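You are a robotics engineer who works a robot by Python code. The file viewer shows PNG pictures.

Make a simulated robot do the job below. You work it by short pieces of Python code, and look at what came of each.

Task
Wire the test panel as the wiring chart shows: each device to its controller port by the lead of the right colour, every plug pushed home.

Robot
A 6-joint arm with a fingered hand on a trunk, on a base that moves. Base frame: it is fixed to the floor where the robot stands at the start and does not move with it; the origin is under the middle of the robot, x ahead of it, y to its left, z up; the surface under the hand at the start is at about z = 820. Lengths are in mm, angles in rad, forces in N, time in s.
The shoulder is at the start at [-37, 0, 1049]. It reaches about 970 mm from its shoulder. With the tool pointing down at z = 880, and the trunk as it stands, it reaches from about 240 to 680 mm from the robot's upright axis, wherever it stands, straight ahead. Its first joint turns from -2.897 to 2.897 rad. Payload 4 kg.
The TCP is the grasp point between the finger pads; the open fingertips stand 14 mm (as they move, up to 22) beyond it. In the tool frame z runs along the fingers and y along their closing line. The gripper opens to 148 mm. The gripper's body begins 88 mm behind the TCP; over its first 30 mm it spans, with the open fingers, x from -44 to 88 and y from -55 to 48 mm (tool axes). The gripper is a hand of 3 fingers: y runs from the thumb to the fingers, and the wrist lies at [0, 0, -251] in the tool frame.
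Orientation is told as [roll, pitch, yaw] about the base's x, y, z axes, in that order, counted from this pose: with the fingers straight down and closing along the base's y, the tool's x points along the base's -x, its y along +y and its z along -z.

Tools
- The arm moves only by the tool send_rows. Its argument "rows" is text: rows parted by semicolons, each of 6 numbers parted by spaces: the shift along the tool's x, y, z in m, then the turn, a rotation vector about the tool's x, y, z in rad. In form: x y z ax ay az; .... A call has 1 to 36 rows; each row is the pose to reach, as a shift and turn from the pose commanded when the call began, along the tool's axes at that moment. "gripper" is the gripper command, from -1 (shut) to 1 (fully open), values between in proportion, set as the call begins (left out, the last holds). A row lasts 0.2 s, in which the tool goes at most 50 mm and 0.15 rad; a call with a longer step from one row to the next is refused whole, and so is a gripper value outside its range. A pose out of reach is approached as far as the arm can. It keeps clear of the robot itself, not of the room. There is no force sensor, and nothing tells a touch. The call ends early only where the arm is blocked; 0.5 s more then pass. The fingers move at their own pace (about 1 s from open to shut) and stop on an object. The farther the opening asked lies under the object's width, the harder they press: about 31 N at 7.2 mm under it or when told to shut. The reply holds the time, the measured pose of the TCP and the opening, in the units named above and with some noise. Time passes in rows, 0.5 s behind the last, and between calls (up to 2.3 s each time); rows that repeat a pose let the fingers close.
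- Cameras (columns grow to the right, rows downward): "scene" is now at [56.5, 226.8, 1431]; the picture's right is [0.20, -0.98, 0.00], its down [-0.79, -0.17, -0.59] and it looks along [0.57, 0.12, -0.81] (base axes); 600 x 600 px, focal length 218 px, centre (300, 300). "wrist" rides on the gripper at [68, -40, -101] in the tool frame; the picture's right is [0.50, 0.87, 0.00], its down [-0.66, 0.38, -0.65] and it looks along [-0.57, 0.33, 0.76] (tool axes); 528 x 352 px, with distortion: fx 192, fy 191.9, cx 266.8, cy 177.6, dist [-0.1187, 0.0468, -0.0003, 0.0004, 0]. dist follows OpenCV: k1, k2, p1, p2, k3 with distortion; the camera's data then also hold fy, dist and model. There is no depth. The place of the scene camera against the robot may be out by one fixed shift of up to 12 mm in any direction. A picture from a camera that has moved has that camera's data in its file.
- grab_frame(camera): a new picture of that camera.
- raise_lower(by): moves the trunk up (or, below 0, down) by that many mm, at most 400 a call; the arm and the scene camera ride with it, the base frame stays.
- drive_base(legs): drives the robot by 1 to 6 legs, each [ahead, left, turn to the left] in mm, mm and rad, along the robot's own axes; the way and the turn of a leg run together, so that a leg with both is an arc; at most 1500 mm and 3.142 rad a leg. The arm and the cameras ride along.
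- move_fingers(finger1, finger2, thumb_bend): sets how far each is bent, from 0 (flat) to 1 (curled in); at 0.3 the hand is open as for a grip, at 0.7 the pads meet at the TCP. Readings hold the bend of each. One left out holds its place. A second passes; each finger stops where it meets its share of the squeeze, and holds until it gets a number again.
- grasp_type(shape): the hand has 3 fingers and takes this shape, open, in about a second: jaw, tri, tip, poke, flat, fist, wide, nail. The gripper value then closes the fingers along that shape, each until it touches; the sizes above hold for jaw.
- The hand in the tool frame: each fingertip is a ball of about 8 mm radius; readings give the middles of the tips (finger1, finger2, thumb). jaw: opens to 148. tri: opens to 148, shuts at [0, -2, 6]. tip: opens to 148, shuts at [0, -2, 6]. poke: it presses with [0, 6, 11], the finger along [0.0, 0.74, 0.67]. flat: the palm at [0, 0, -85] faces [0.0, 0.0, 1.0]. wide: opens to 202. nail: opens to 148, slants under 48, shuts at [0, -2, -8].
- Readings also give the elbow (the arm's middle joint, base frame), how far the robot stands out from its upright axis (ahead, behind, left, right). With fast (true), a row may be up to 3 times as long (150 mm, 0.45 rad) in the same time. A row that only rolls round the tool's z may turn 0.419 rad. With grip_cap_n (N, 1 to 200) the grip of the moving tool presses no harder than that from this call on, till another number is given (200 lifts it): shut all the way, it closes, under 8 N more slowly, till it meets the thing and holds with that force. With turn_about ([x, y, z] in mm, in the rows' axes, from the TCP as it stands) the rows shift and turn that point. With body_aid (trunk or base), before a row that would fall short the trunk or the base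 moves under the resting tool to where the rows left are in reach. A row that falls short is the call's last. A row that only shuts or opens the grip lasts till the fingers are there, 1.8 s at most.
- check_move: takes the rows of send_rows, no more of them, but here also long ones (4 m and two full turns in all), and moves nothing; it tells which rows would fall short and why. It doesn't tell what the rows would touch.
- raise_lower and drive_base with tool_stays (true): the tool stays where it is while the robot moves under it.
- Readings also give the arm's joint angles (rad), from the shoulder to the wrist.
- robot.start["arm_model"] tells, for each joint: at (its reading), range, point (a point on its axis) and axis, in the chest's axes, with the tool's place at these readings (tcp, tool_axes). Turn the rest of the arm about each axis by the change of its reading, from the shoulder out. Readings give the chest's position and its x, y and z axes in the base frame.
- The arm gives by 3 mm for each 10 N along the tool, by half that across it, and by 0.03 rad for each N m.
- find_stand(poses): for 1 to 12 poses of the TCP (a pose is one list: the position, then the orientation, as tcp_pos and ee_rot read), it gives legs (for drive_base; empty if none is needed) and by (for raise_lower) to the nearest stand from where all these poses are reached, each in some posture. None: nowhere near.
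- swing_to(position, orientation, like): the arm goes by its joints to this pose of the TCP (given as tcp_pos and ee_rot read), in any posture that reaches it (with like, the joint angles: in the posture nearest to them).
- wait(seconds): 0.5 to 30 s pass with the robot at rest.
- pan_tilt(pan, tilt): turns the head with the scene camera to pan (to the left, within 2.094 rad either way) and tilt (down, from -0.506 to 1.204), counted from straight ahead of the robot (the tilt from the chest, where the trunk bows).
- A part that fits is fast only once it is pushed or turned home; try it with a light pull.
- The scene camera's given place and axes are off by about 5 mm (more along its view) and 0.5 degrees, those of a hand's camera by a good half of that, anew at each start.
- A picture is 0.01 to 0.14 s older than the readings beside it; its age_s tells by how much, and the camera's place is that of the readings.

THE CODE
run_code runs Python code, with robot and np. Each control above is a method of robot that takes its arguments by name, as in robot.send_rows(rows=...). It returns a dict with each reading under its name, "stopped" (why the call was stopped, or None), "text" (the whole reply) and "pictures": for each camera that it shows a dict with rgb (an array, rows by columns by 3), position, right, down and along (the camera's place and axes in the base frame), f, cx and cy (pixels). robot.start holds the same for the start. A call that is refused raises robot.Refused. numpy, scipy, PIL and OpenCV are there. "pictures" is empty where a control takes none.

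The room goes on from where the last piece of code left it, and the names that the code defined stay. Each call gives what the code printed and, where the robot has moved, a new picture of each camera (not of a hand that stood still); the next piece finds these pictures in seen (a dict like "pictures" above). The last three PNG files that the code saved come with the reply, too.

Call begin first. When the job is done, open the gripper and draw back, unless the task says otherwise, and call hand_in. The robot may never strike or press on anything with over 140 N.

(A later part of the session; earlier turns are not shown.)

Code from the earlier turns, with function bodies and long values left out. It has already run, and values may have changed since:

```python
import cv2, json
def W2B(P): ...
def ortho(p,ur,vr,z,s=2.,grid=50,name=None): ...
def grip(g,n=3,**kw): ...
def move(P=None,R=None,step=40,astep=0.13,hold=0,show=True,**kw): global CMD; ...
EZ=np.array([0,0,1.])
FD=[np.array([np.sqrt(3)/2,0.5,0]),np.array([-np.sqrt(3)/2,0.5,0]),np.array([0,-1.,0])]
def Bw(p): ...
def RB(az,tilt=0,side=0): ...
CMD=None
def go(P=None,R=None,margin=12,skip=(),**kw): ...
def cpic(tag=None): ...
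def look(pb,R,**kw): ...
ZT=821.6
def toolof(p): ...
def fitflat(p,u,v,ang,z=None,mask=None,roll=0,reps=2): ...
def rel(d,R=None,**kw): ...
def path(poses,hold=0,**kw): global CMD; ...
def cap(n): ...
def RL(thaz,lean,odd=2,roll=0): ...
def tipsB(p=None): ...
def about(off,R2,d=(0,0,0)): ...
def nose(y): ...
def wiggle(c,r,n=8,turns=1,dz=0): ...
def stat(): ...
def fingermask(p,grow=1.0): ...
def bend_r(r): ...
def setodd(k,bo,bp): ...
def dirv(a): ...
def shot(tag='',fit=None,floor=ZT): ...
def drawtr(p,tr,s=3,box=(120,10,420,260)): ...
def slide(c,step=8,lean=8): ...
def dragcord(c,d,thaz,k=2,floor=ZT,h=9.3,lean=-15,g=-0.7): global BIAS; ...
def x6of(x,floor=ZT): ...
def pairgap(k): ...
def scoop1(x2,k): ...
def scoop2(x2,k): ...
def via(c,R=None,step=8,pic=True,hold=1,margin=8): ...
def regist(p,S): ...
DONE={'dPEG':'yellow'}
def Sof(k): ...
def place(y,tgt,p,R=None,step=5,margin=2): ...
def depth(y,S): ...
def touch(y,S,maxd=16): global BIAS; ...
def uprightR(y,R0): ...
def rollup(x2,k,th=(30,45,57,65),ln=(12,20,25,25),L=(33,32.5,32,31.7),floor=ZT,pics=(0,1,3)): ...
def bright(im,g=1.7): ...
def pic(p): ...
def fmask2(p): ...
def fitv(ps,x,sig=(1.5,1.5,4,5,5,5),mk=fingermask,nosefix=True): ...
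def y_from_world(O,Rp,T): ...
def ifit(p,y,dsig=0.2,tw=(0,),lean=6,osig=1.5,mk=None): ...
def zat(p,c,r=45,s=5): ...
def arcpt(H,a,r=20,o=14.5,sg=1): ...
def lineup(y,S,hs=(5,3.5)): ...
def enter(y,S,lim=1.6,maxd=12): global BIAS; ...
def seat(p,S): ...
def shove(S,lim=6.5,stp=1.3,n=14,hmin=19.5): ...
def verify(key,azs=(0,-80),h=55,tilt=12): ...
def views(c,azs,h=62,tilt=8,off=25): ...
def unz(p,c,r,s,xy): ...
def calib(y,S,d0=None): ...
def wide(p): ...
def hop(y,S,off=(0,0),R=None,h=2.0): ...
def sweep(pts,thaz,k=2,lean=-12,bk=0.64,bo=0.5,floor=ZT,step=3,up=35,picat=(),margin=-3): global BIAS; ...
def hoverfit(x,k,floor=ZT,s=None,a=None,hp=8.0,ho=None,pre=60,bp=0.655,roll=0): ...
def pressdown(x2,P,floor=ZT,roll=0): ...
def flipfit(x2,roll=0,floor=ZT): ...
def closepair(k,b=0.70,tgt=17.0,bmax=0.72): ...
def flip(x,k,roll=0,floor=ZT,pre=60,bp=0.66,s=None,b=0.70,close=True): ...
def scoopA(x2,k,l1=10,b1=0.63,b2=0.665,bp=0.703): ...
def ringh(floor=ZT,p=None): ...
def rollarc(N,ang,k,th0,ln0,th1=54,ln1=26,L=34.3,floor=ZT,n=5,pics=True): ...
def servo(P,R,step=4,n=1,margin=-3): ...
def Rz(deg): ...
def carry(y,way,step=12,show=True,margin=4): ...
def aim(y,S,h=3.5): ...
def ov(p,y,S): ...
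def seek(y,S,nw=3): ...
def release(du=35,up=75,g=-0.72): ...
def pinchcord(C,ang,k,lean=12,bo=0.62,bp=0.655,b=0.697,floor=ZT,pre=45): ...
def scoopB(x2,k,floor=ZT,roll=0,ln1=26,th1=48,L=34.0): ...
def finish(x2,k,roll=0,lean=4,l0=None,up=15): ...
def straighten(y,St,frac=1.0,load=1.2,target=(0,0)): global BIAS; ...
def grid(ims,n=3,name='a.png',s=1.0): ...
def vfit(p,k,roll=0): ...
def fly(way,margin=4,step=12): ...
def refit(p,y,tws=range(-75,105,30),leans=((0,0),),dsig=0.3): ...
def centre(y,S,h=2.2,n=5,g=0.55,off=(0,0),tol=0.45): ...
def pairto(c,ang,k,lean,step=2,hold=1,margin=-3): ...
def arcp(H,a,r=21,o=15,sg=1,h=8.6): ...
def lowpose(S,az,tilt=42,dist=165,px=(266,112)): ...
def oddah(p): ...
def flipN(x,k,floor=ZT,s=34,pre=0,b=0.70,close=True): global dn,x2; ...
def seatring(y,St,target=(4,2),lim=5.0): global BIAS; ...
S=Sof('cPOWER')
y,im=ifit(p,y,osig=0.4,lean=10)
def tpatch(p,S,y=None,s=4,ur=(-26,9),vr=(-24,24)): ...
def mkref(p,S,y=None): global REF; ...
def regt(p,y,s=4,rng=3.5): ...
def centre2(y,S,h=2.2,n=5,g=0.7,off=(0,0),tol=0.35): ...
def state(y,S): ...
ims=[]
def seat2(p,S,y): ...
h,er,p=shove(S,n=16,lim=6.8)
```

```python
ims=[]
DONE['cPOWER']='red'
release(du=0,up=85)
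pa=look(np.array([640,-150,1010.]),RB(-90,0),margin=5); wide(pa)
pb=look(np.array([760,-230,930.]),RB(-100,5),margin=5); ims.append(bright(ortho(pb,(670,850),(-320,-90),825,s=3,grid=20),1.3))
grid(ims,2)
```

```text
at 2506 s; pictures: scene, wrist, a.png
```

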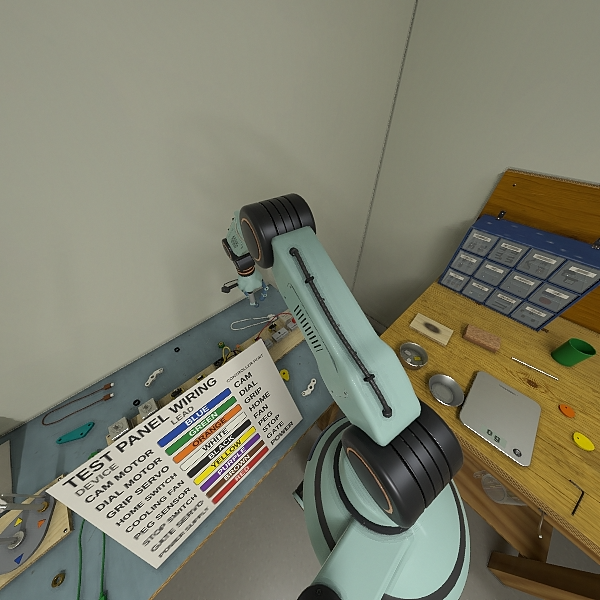

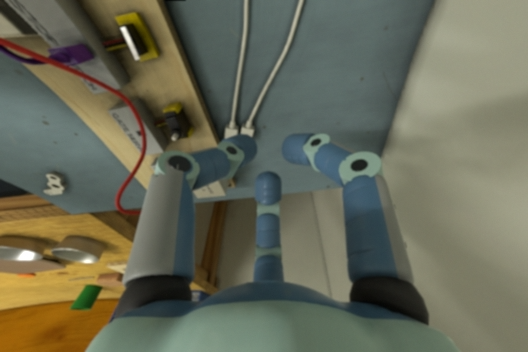

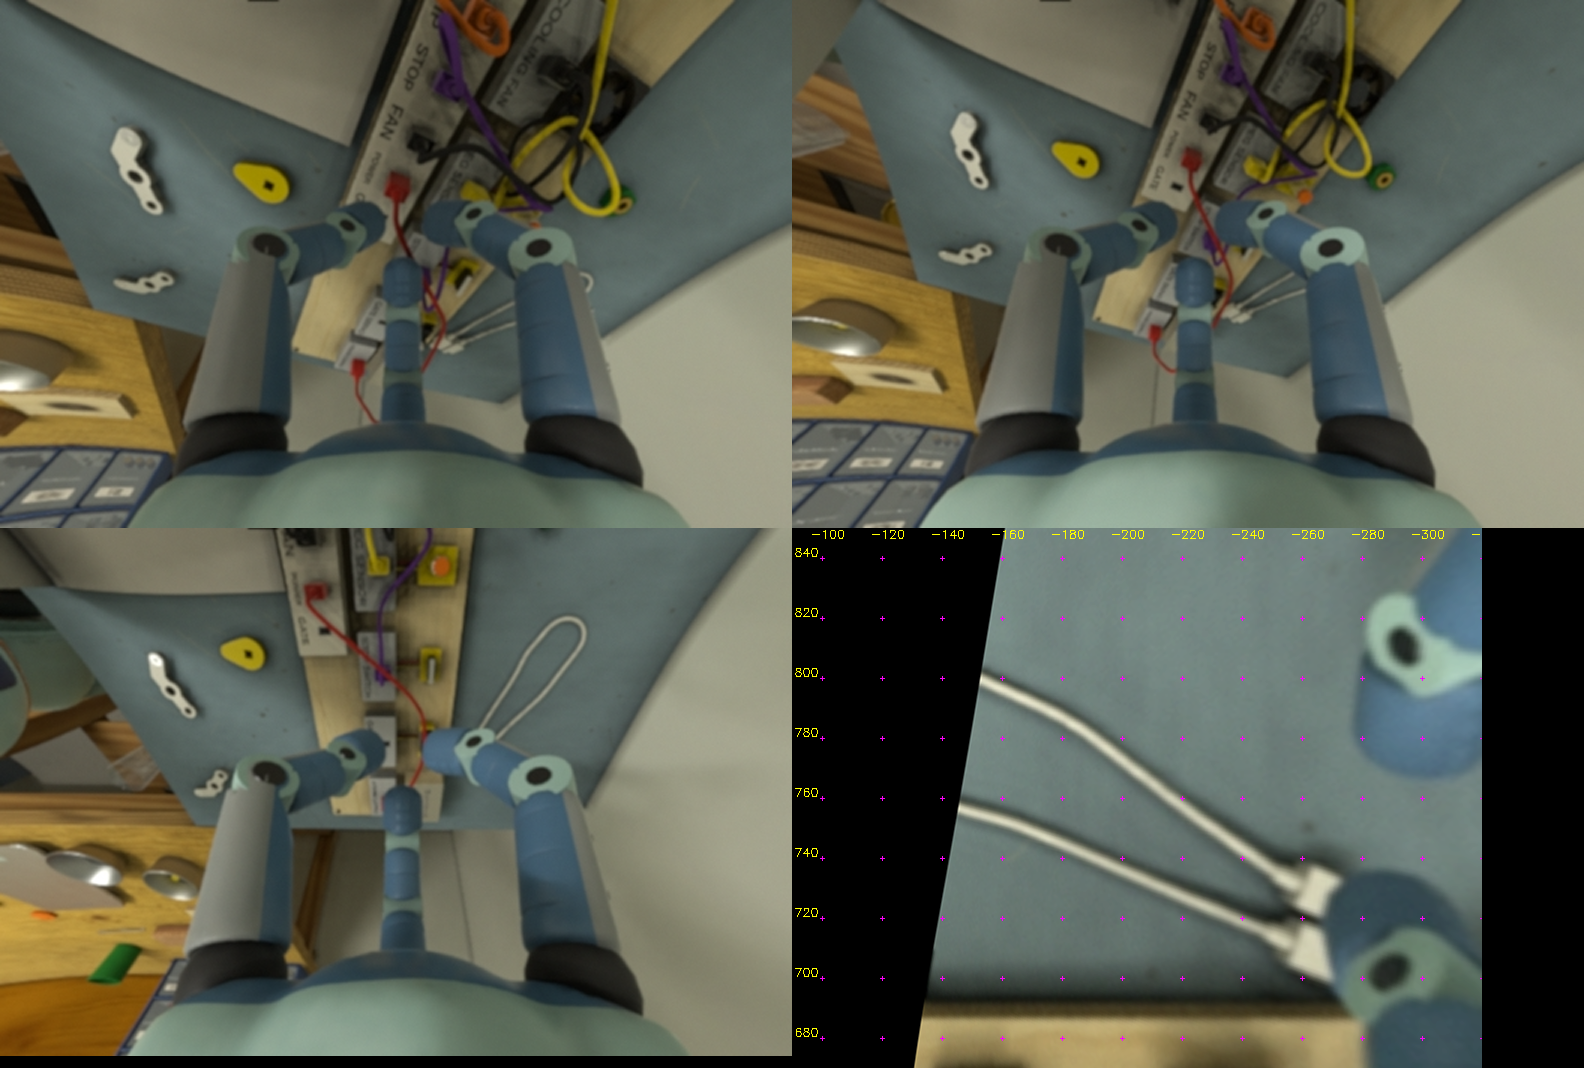

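```python
ims=[]
pts=[(745,-218,8.2),(757,-228,8.1),(775,-238,8.1),(795,-243,8.1)]
sweep(pts,160,k=2,lean=-12,bk=0.64,bo=0.58,picat=(2,3),step=4)
grip(-0.7,2,grip_cap_n=200)
pb=look(np.array([765,-250,935.]),RB(-100,5),margin=5); ims.append(bright(ortho(pb,(670,870),(-320,-90),825,s=3,grid=20),1.3))
grid(ims,4)
```

```text
tip [ 744.7 -216.5    7.8]
tip [ 773.6 -237.3    8.4]
tip [ 794.7 -242.5    8.4]
at 2518 s; pictures: scene, wrist
```

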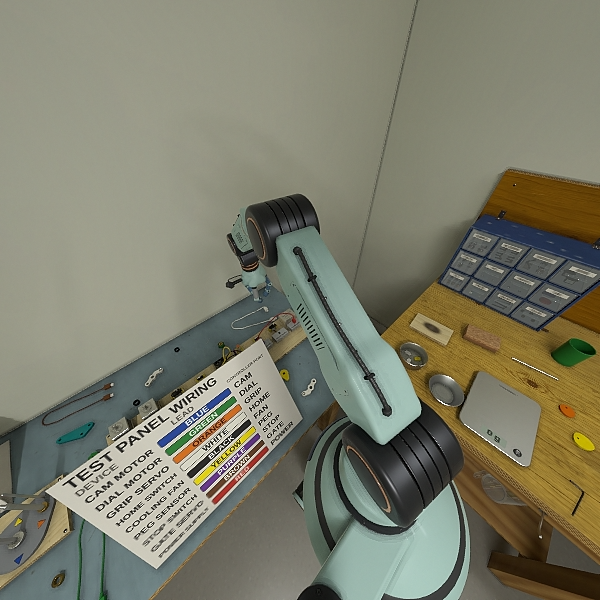

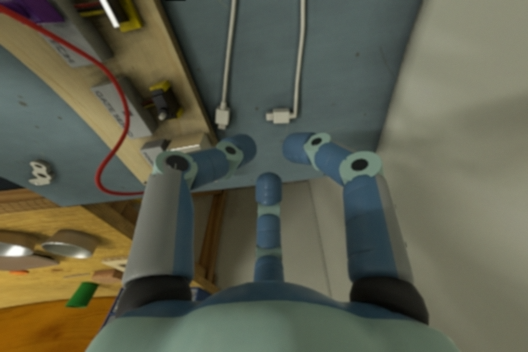

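```python
grid([bright(ortho(pb,(670,850),(-320,-140),825,s=5,grid=20),1.2)],1)
```

```text
at 2518 s; pictures: a.png
```

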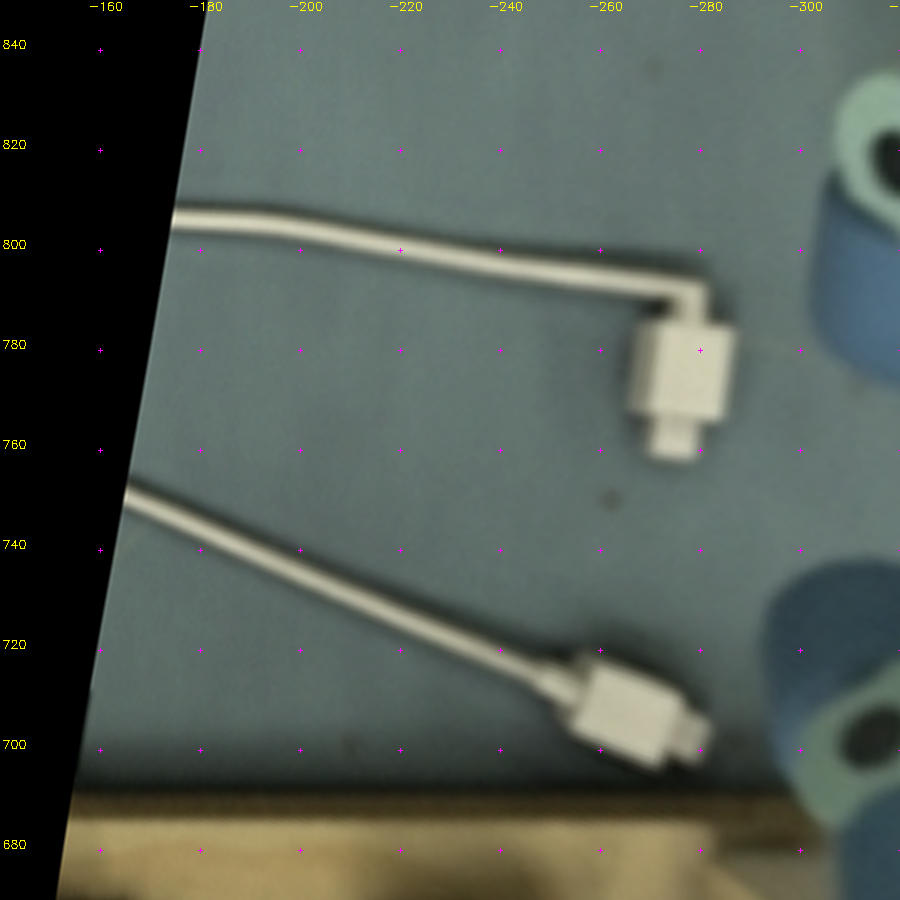

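```python
ims=[]
H=np.array([792.,-278.])
pts=[arcp(H,172,o=18)]+[arcp(H,a,r=20) for a in (185,200,215,230,245,258)]
sweep(pts,120,k=2,bo=0.56,picat=(4,6))
grip(-0.7,2,grip_cap_n=200)
c=np.array([790,-295,826.]); ps=views(c,(-105,),h=72,tilt=8,off=25)
ims.append(bright(ortho(ps[0],(730,850),(-340,-220),826,s=4,grid=20),1.2))
grid(ims,4)
```

```text
tip [ 774.9 -256.8    7.2]
tip [ 768.1 -283.8    8.2]
tip [ 774.1 -293.4    7.9]
at 2530 s; pictures: scene, wrist, a.png
```

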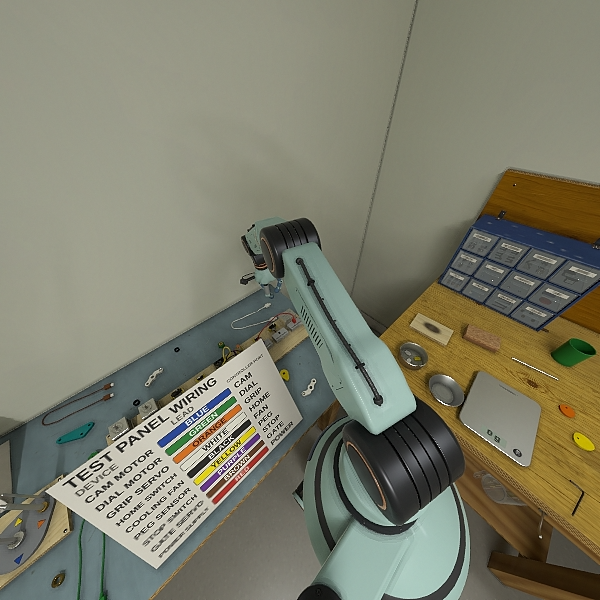

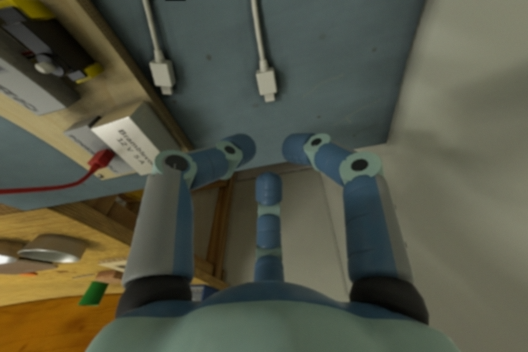

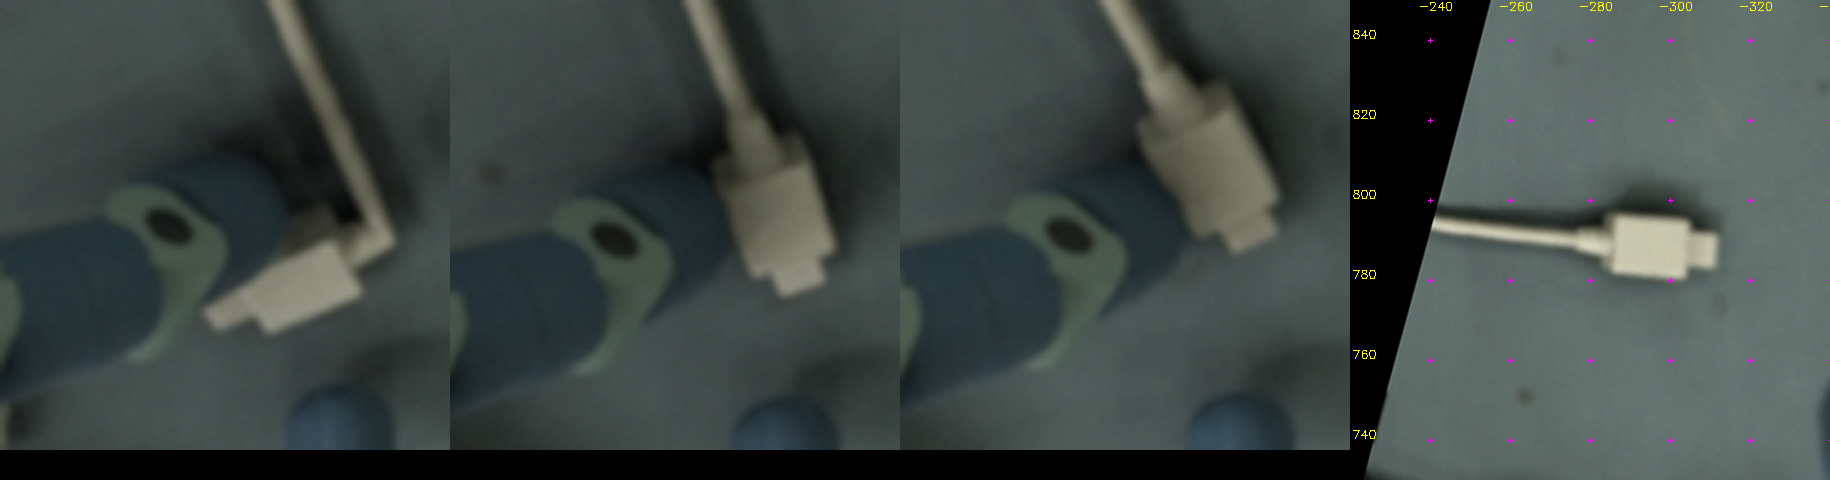

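```python
ims=[]; k=2
x,e,im=fitflat(ps[0],788,-303,265,z=ZT+4.3,mask=fingermask(ps[0]),reps=3); print(x,e)
go(Bw([780,-285,905]),RB(-40,0),show=False,margin=5)
x2=flip(x,k,b=0.70,s=26.5,pre=50)
grid(ims,3)
```

```text
[ 787.6 -302.7  265.8] 6.809184462043269
fit [ 790.8 -299.3  264.8] 8.2
resid [ 0.8  3.  -6.2]
down [ 8.4  8.7 11.4] [0.66, 0.66, 0.58] 
pair gap 17.9 [ 8.4 10.2 11.6] [0.68, 0.69, 0.59]
at 2541 s; pictures: scene, wrist, a.png
```

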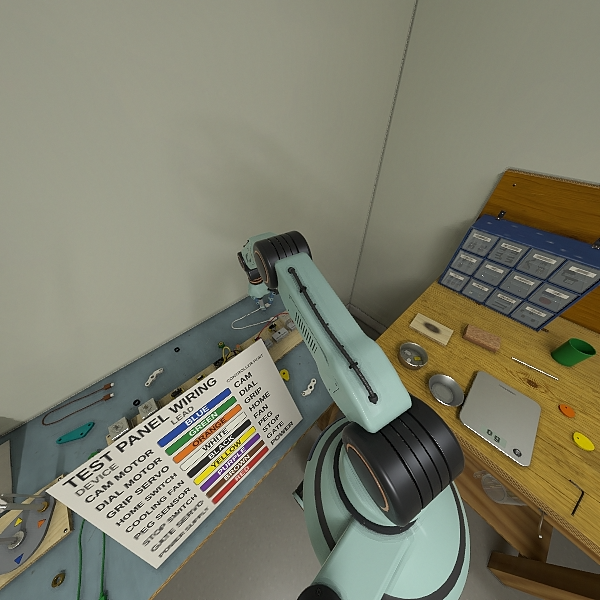

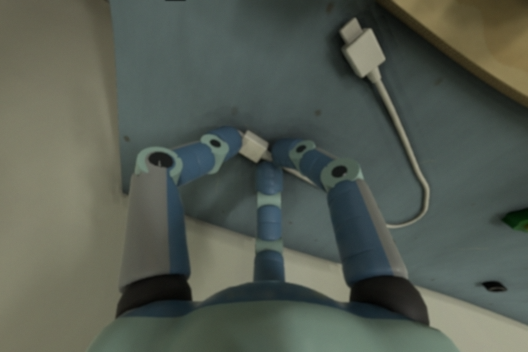

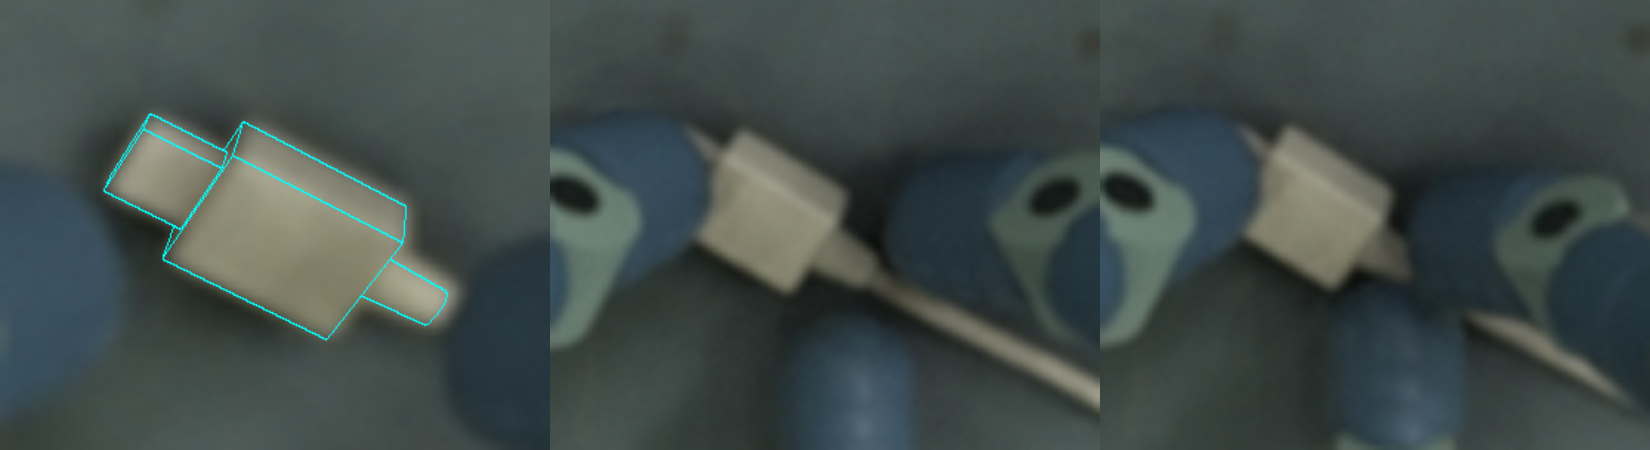

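```python
ims=[]; m=-FD[k]*4.7+EZ*6; dn=Bw(dirv(x2[2]))
setodd(k,None,0.66); shot('open')
move(*about(m,RL(x2[2],0,k),dn*1.0+[0,0,-0.4]),astep=0.02,step=1,hold=2,show=False); p=shot('press'); print(oddah(p))
grid(ims,3)
```

```text
open [ 7.6  8.9 11.4] [0.67, 0.67, 0.59] 
press [ 7.7  7.3 10.7] [0.68, 0.67, 0.55] 
[10.1 -0.2 10.7]
at 2545 s; pictures: scene, wrist, a.png
```

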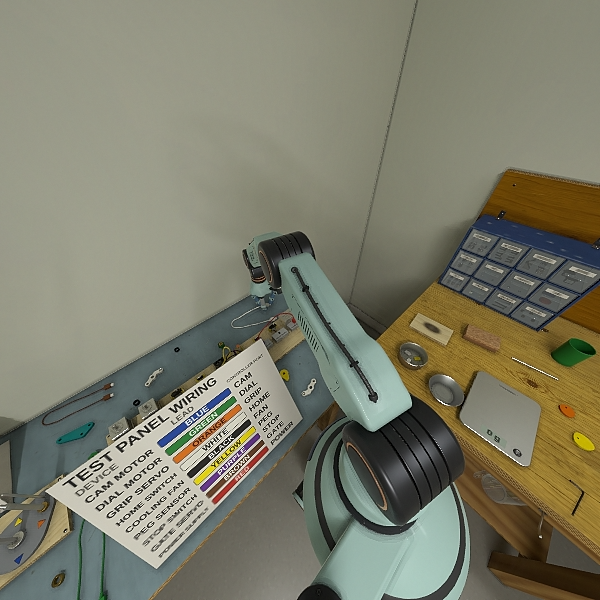

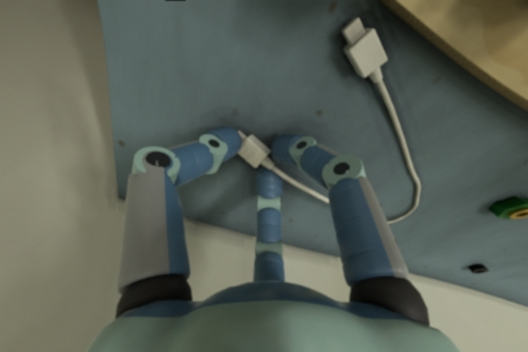

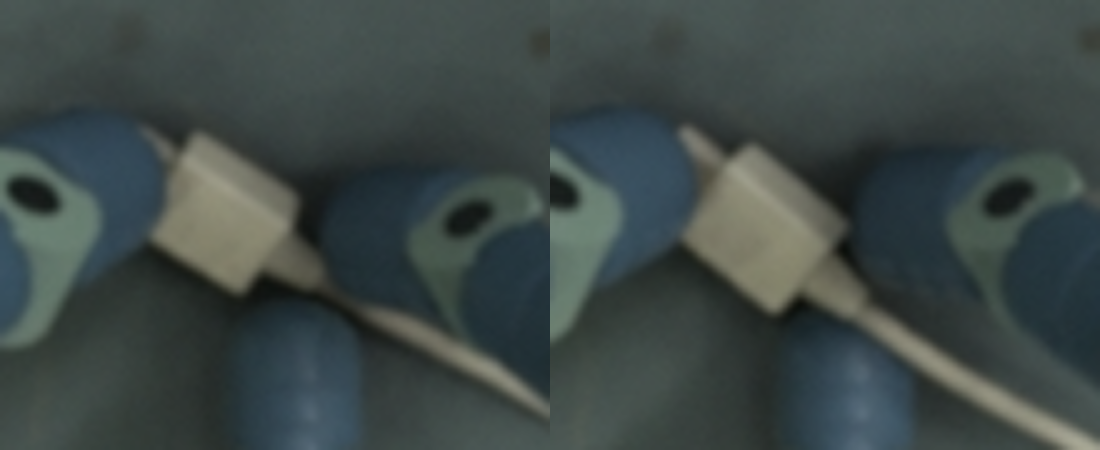

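```python
ims=[]
rel([0,0,0.6],hold=0,show=False); setodd(k,None,0.70); p=shot('pair gap %s'%pairgap(k))
grid(ims,3)
```

```text
pair gap 11.3 [9.7 8.6 8.5] [0.71, 0.7, 0.57]
at 2547 s; pictures: scene, wrist, a.png
```

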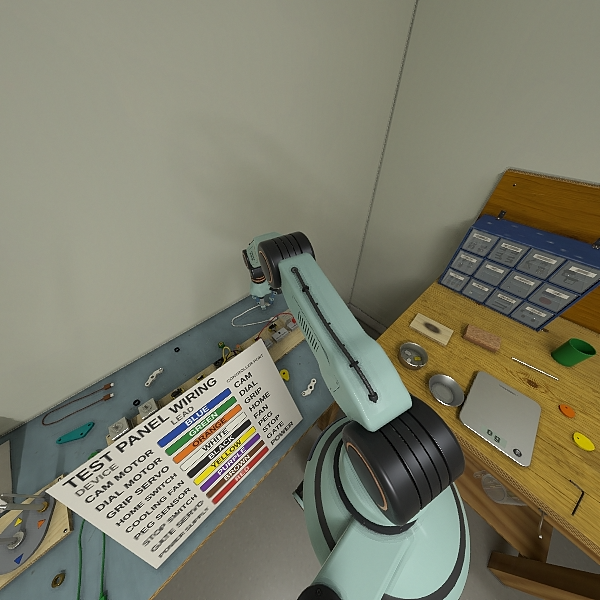

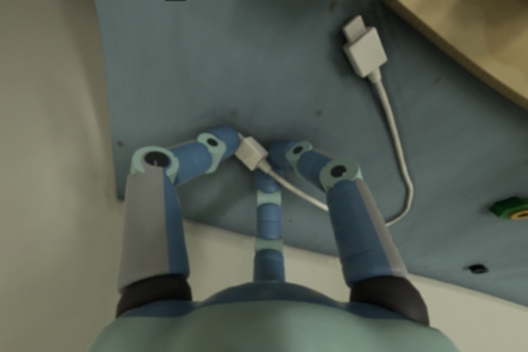

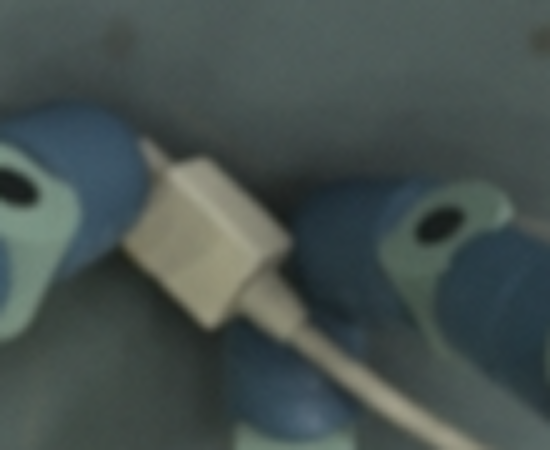

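```python
ims=[]
setodd(k,0.555,0.697)
move(*about(m,RL(x2[2],10,k),-dn*1.5+[0,0,2]),astep=0.04,step=2,hold=1,show=False); shot('10 gap %s'%pairgap(k))
move(*about(m,RL(x2[2],28,k),(0,0,5)),astep=0.05,step=2,show=False); shot('28')
rel(dn*1+[0,0,5],step=2,show=False); setodd(k,0.62,None); shot('a gap %s'%pairgap(k))
grid(ims,3)
```

```text
10 gap 15.3 [ 9.5 10.  16.3] [0.69, 0.69, 0.56] 
28 [14.  14.4 33.2] [0.69, 0.69, 0.56] 
a gap 24.9 [15.3 20.4 30.9] [0.65, 0.69, 0.62]
at 2554 s; pictures: scene, wrist, a.png
```

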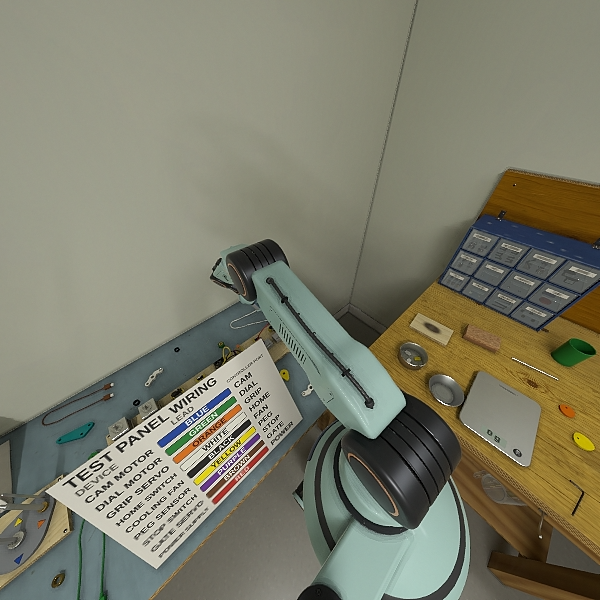

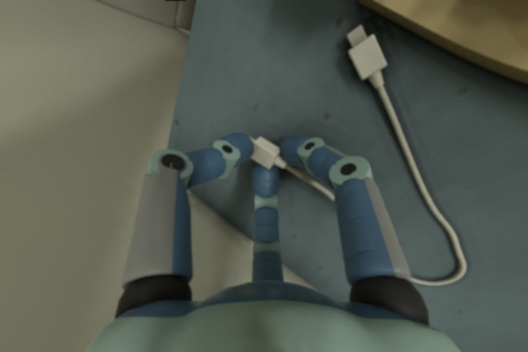

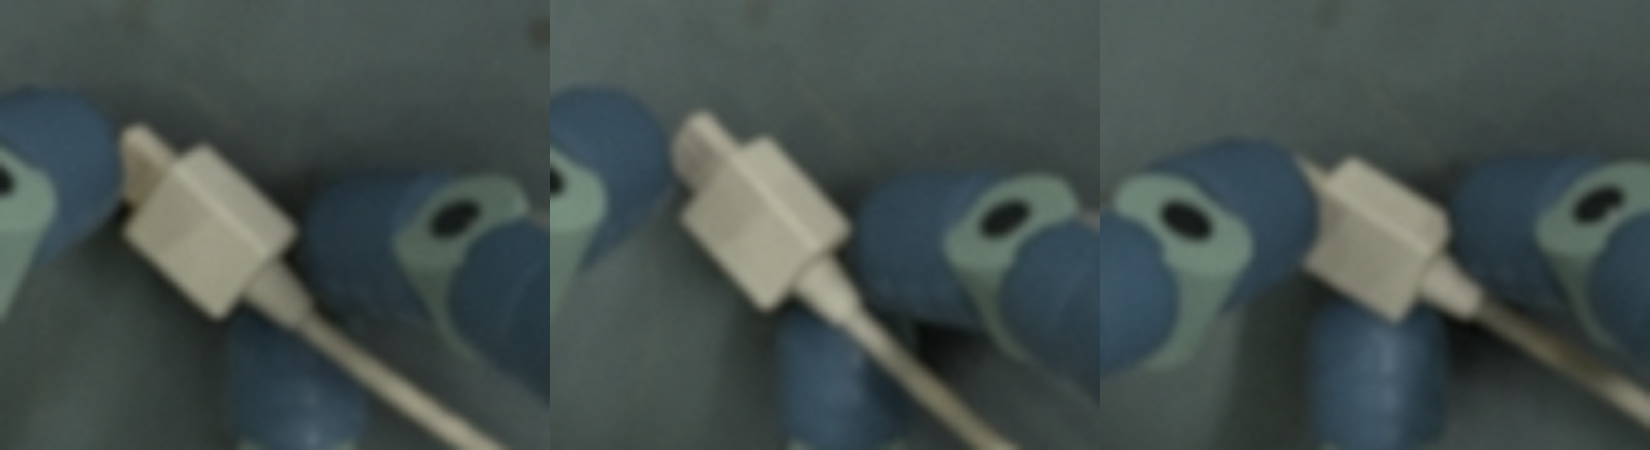

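```python
ims=[]
go(*about(m,RL(x2[2],8,k),(0,0,-8)),astep=0.05,step=2,hold=1,show=False,margin=-3); shot('low')
setodd(k,0.55,0.64); shot('open'); rel([0,0,22],step=4,hold=2,show=False); p=shot('up')
M=tipsB(p)[:2].mean(0)
for r0 in (0,):
    x,e,im=fitflat(p,*(M[:2]+dirv(x2[2])[:2]*15),x2[2],z=ZT+4.3,mask=fingermask(p),reps=3,roll=r0); print(r0,x,e); ims.append(cv2.resize(im[:,:im.shape[1]//2],(550,450)))
grid(ims,2)
```

```text
low [ 9.1 12.8 16.8] [0.65, 0.7, 0.63] 
open [ 9.7 11.4 17.3] [0.63, 0.64, 0.55] 
up [30.8 32.2 38.2] [0.63, 0.64, 0.55] 
0 [ 786.4 -285.5  265.3] 16.30366901961417
at 2559 s; pictures: scene, wrist, a.png
```

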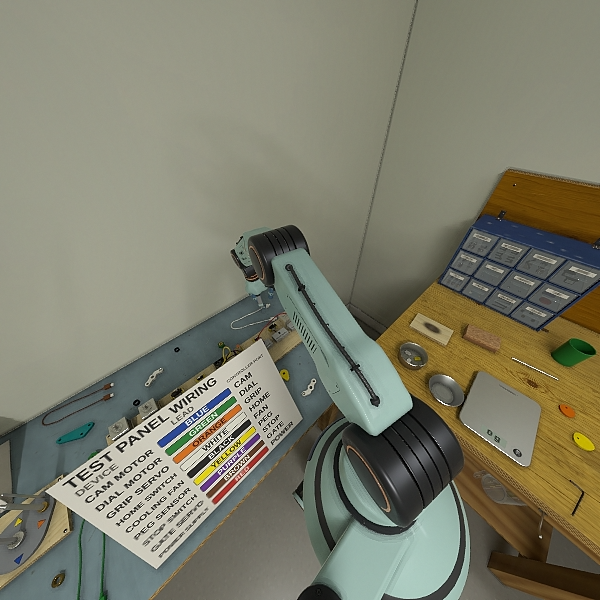

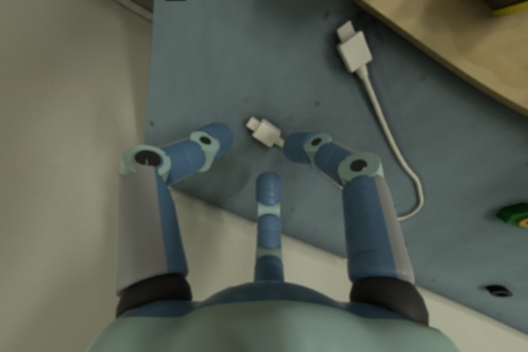

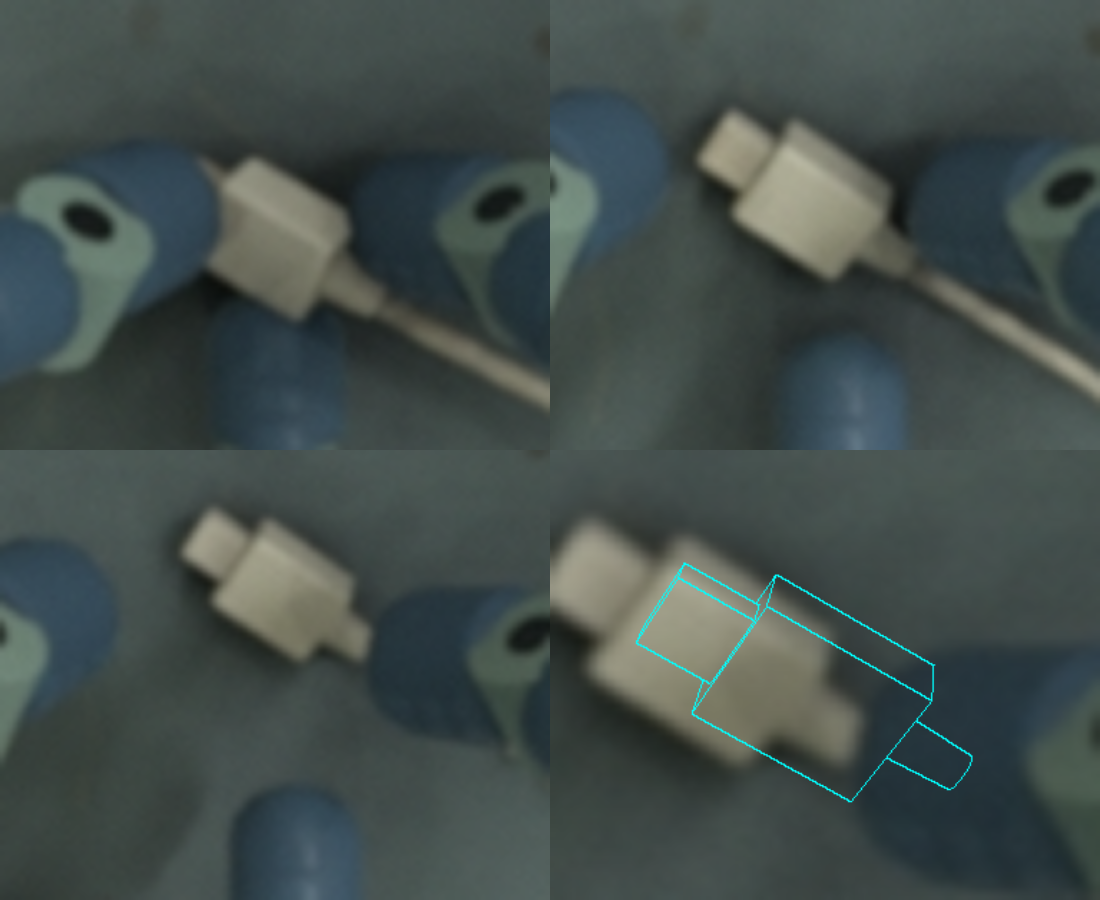

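```python
ims=[]
def oddah(p,floor=ZT): 
    T=tipsB(p)[k]; d=dirv(x2[2])[:2]; return np.round([(T[:2]-x2[:2])@d,(T[:2]-x2[:2])@[-d[1],d[0]],T[2]-floor],1)
def flipF(x,k,floor=ZT,s=29.5,pre=0,b=0.70,close=True,ho=9.4):
    global x2,dn
    x2,P=hoverfit(x,k,floor,roll=0,a=6.2,ho=ho,hp=8.3,s=s,pre=pre,bp=0.66)
    dn=Bw(dirv(x2[2])); R=CMD[1]; cap(10)
    p=cpic(); T=tipsB(p); e=np.array([*x2[:2],floor])+dirv(x2[2])*6.2+[0,0,ho+3.6]-T[k]; e[:2]*=0.6
    P0=CMD[0]+Bw(e)
    path([(P0+dn*f-np.array([0,0,g]),R) for f,g in [(0,0),(0.4,1.3),(1.0,2.5),(1.8,3.6)]],hold=2); p=shot('s',floor=floor); print(oddah(p,floor))
    if close: setodd(k,None,b); p=shot('pair gap %s'%pairgap(k),floor=floor)
    return x2
x,e,im=fitflat(p,784.5,-296,263,z=ZT+4.3,mask=fingermask(p),reps=3); print(x,e)
x2=flipF(x,k)
grid(ims,3)
```

```text
[ 787.  -296.5  261.2] 10.008563002312268
fit [ 787.7 -295.7  261.6] 7.5
s [10.  10.6 10.1] [0.66, 0.66, 0.58] 
[ 8.6 -0.7 10.1]
pair gap 18.0 [ 8.5  7.1 10.7] [0.68, 0.68, 0.57]
at 2566 s; pictures: scene, wrist, a.png
```

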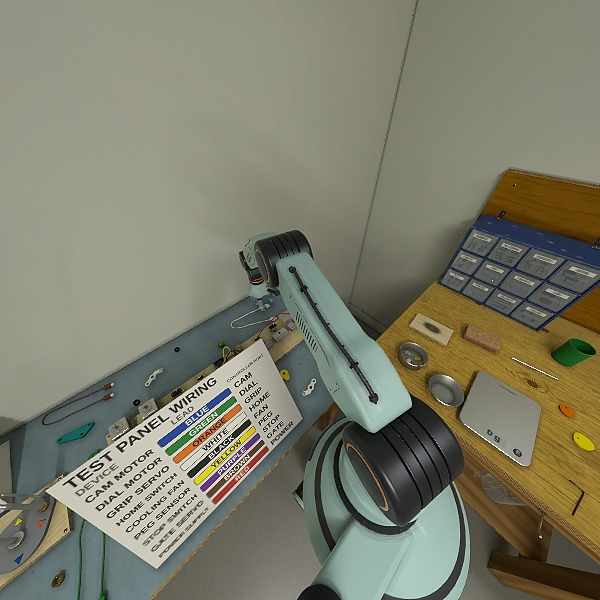

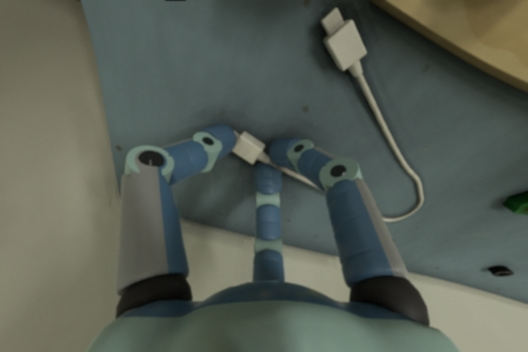

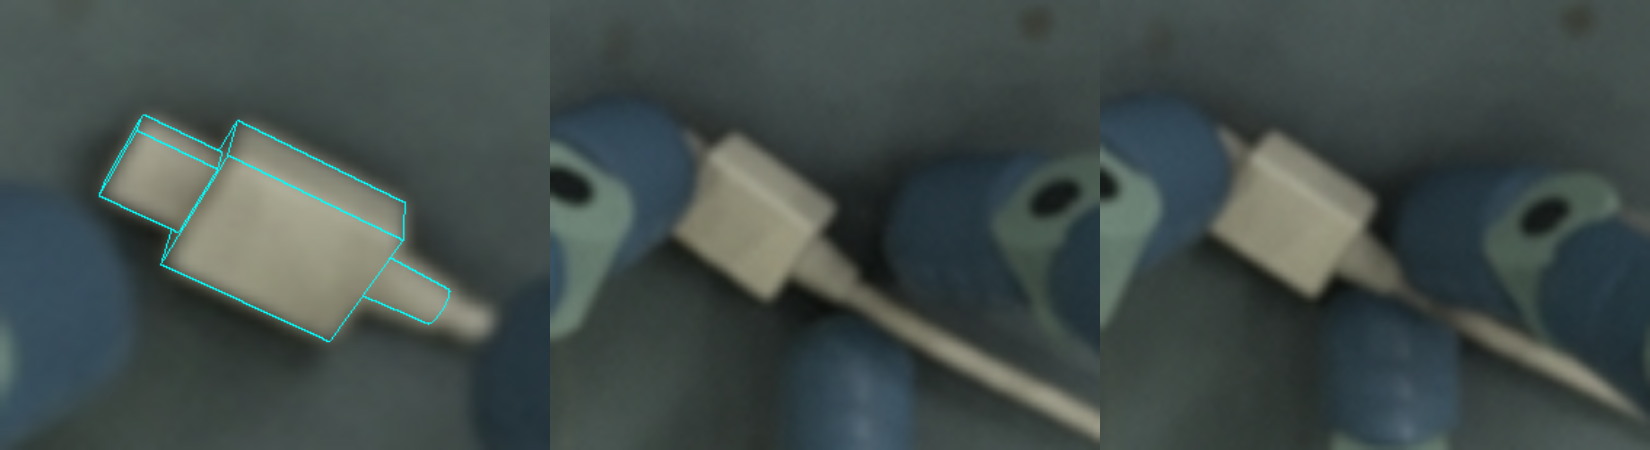

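```python
ims=[]
setodd(k,None,0.655); shot('open')
move(*about(m,RL(x2[2],0.5,k),dn*0.3+[0,0,-1.0]),astep=0.02,step=1,hold=2,show=False); p=shot('press'); print(oddah(p))
setodd(k,None,0.70); p=shot('pair gap %s'%pairgap(k))
grid(ims,3)
```

```text
open [ 7.8  8.7 10.4] [0.66, 0.66, 0.57] 
press [7.3 8.2 9.3] [0.66, 0.66, 0.57] 
[ 8.8 -0.8  9.3]
pair gap 21.5 [ 8.7  7.5 10.4] [0.68, 0.67, 0.57]
at 2570 s; pictures: scene, wrist, a.png
```

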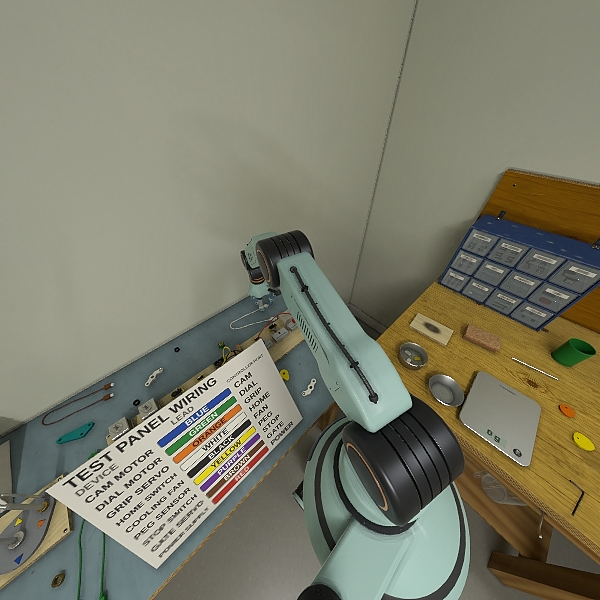

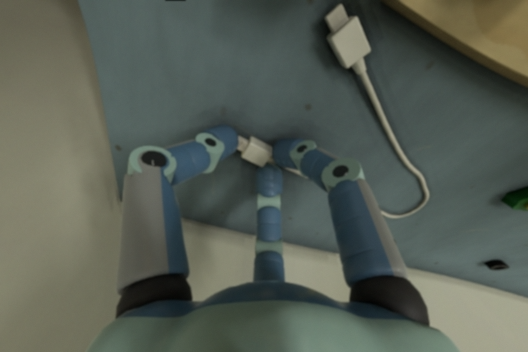

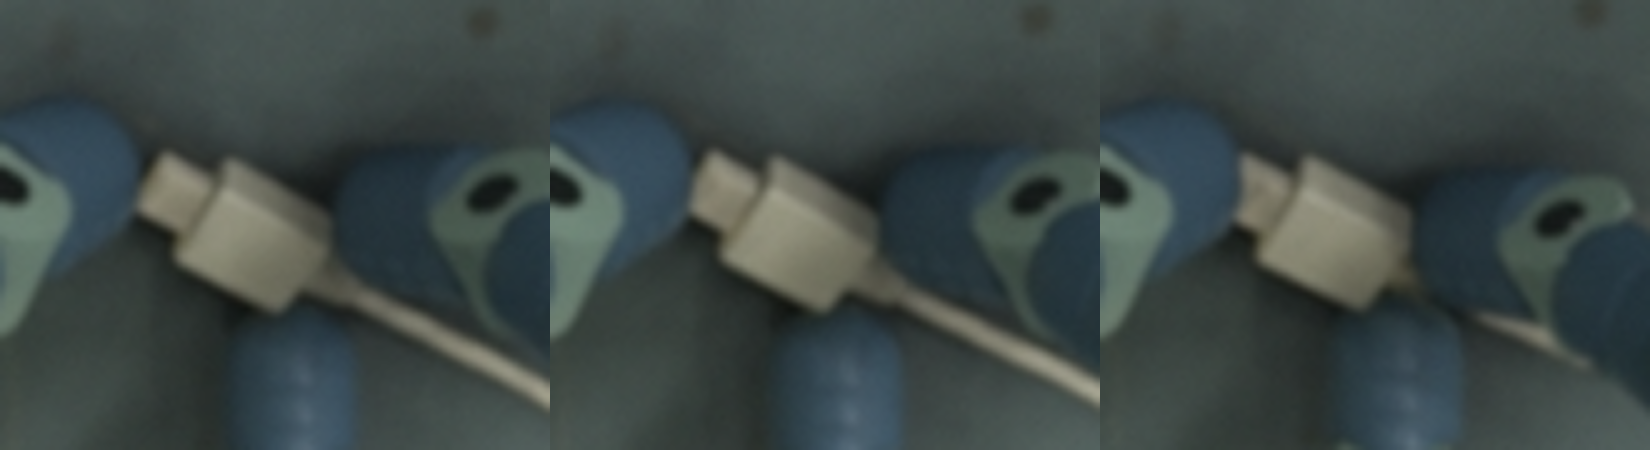

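```python
ims=[]
def flipF(x,k,floor=ZT,s=28.5,pre=0,b=0.70,close=True,ho=10.0,hp=7.4):
    global x2,dn
    x2,P=hoverfit(x,k,floor,roll=0,a=6.0,ho=ho,hp=hp,s=s,pre=pre,bp=0.66)
    dn=Bw(dirv(x2[2])); R=CMD[1]; cap(10)
    E=[]
    for i in range(2):
        p=cpic(); T=tipsB(p); E.append(np.array([*x2[:2],floor])+dirv(x2[2])*6.0+[0,0,ho+3.6]-T[k]); rel([0,0,0],hold=1,show=False) if i==0 else None
    e=np.mean(E,0); e[:2]*=0.6; P0=CMD[0]+Bw(e)
    path([(P0+dn*f-np.array([0,0,g]),R) for f,g in [(0,0),(0.4,1.3),(1.0,2.5),(1.6,3.6)]],hold=2); p=shot('s',floor=floor); print(oddah(p,floor))
    hpair=np.delete(tipsB(p)[:,2],k).mean()-floor
    if hpair>8.8: rel([0,0,8.0-hpair],hold=2,show=False); p=shot('s2',floor=floor); print(oddah(p,floor))
    if close: setodd(k,None,b); p=shot('pair gap %s'%pairgap(k),floor=floor)
    return x2
setodd(k,None,0.65); rel([0,0,20],step=4,hold=2,show=False); p=cpic()
x,e,im=fitflat(p,788,-290,262,z=ZT+4.3,mask=fingermask(p),reps=3); print(x,e)
x2=flipF(x,k)
grid(ims,3)
```

```text
[ 789.6 -291.7  259.7] 9.371730137955305
fit [ 789.3 -291.3  260.2] 8.0
s [ 7.9  8.4 11. ] [0.66, 0.66, 0.58] 
[ 7.6  0.  11. ]
pair gap 17.4 [ 7.7  9.1 12.6] [0.68, 0.68, 0.58]
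at 2581 s; pictures: scene, wrist, a.png
```

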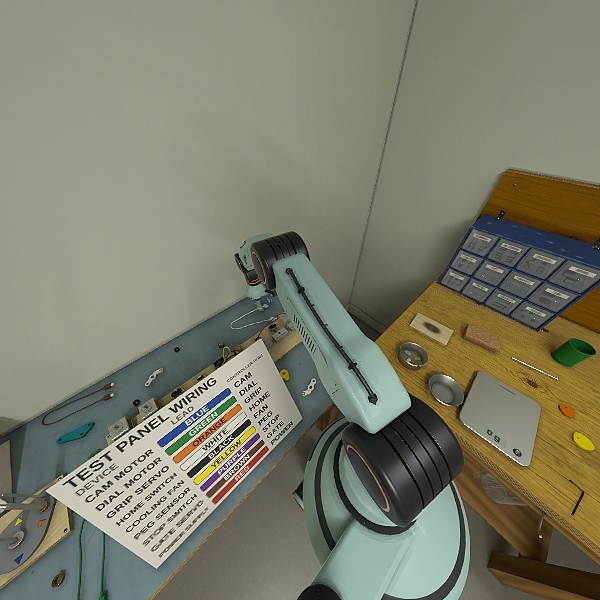

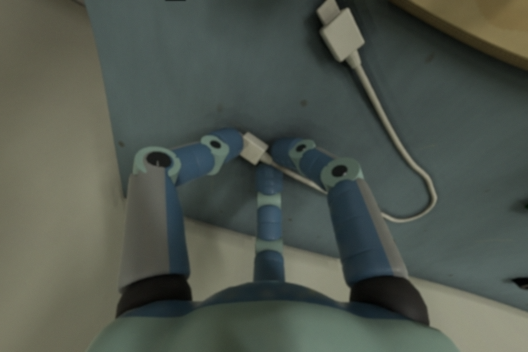

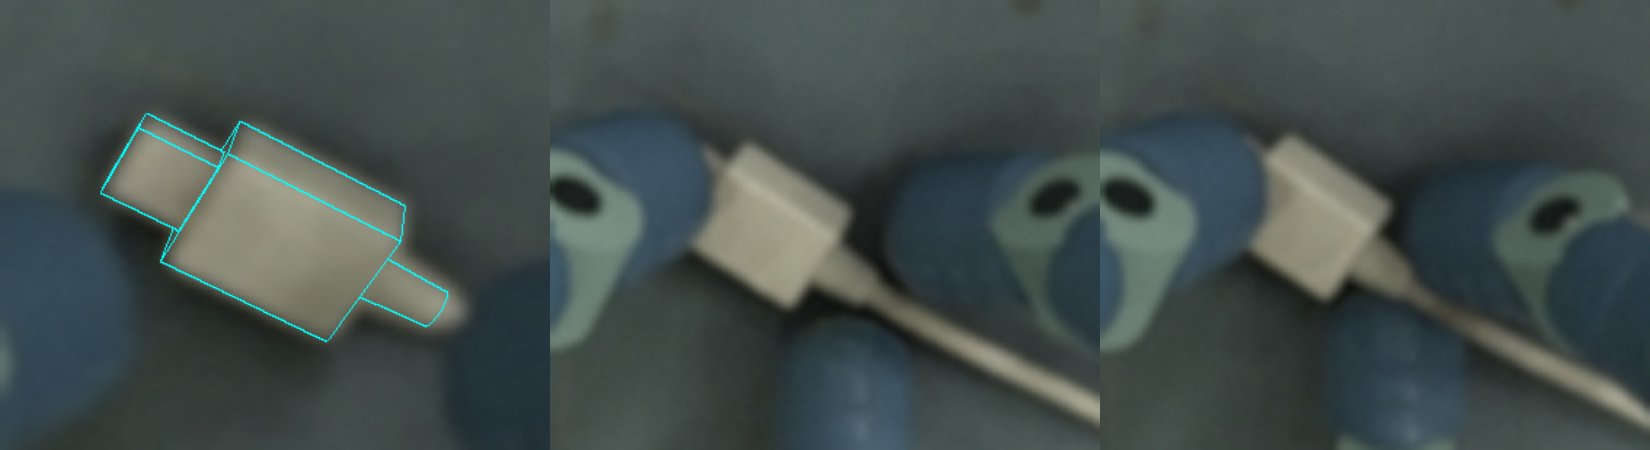

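```python
ims=[]
move(*about(m,RL(x2[2],10,k),(0,0,2)),astep=0.04,step=2,hold=1,show=False); bp=closepair(k,0.70,tgt=17.0); shot('10 gap %s'%pairgap(k))
move(*about(m,RL(x2[2],28,k),(0,0,4)),astep=0.05,step=2,show=False)
rel(dn*2+[0,0,6],step=2,hold=1,show=False); shot('up gap %s'%pairgap(k))
grid(ims,3)
```

```text
pair 0.7 16.6
10 gap 16.6 [ 8.3  9.3 14.9] [0.69, 0.69, 0.58] 
up gap 16.6 [19.6 20.4 36.1] [0.69, 0.69, 0.58]
at 2586 s; pictures: scene, wrist, a.png
```

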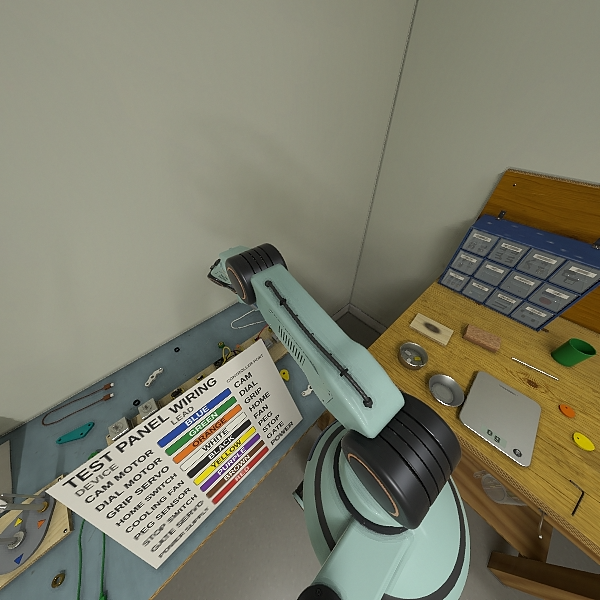

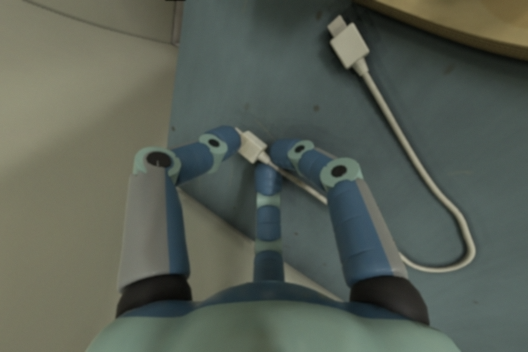

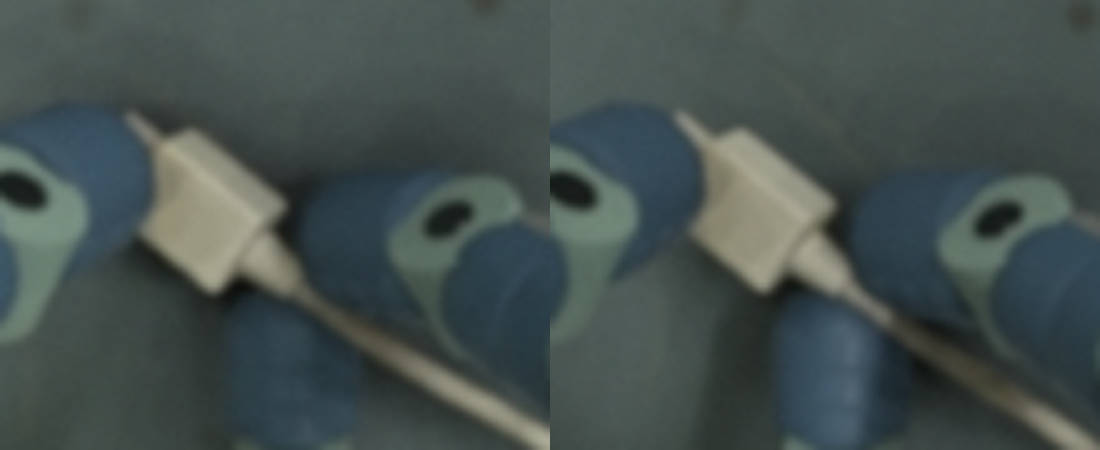

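```python
ims=[]
go(*about(m,RL(x2[2],42,k),(0,0,1)),astep=0.05,step=4,hold=1,show=False,margin=2); shot('42')
go(*about(m,RL(x2[2],54,k),(0,0,3)),astep=0.05,step=4,hold=1,show=False,margin=2); shot('54')
grid(ims,3)
```

```text
42 [19.8 20.4 43. ] [0.69, 0.69, 0.58] 
54 [24.7 25.1 52.6] [0.69, 0.69, 0.58]
at 2589 s; pictures: scene, wrist, a.png
```

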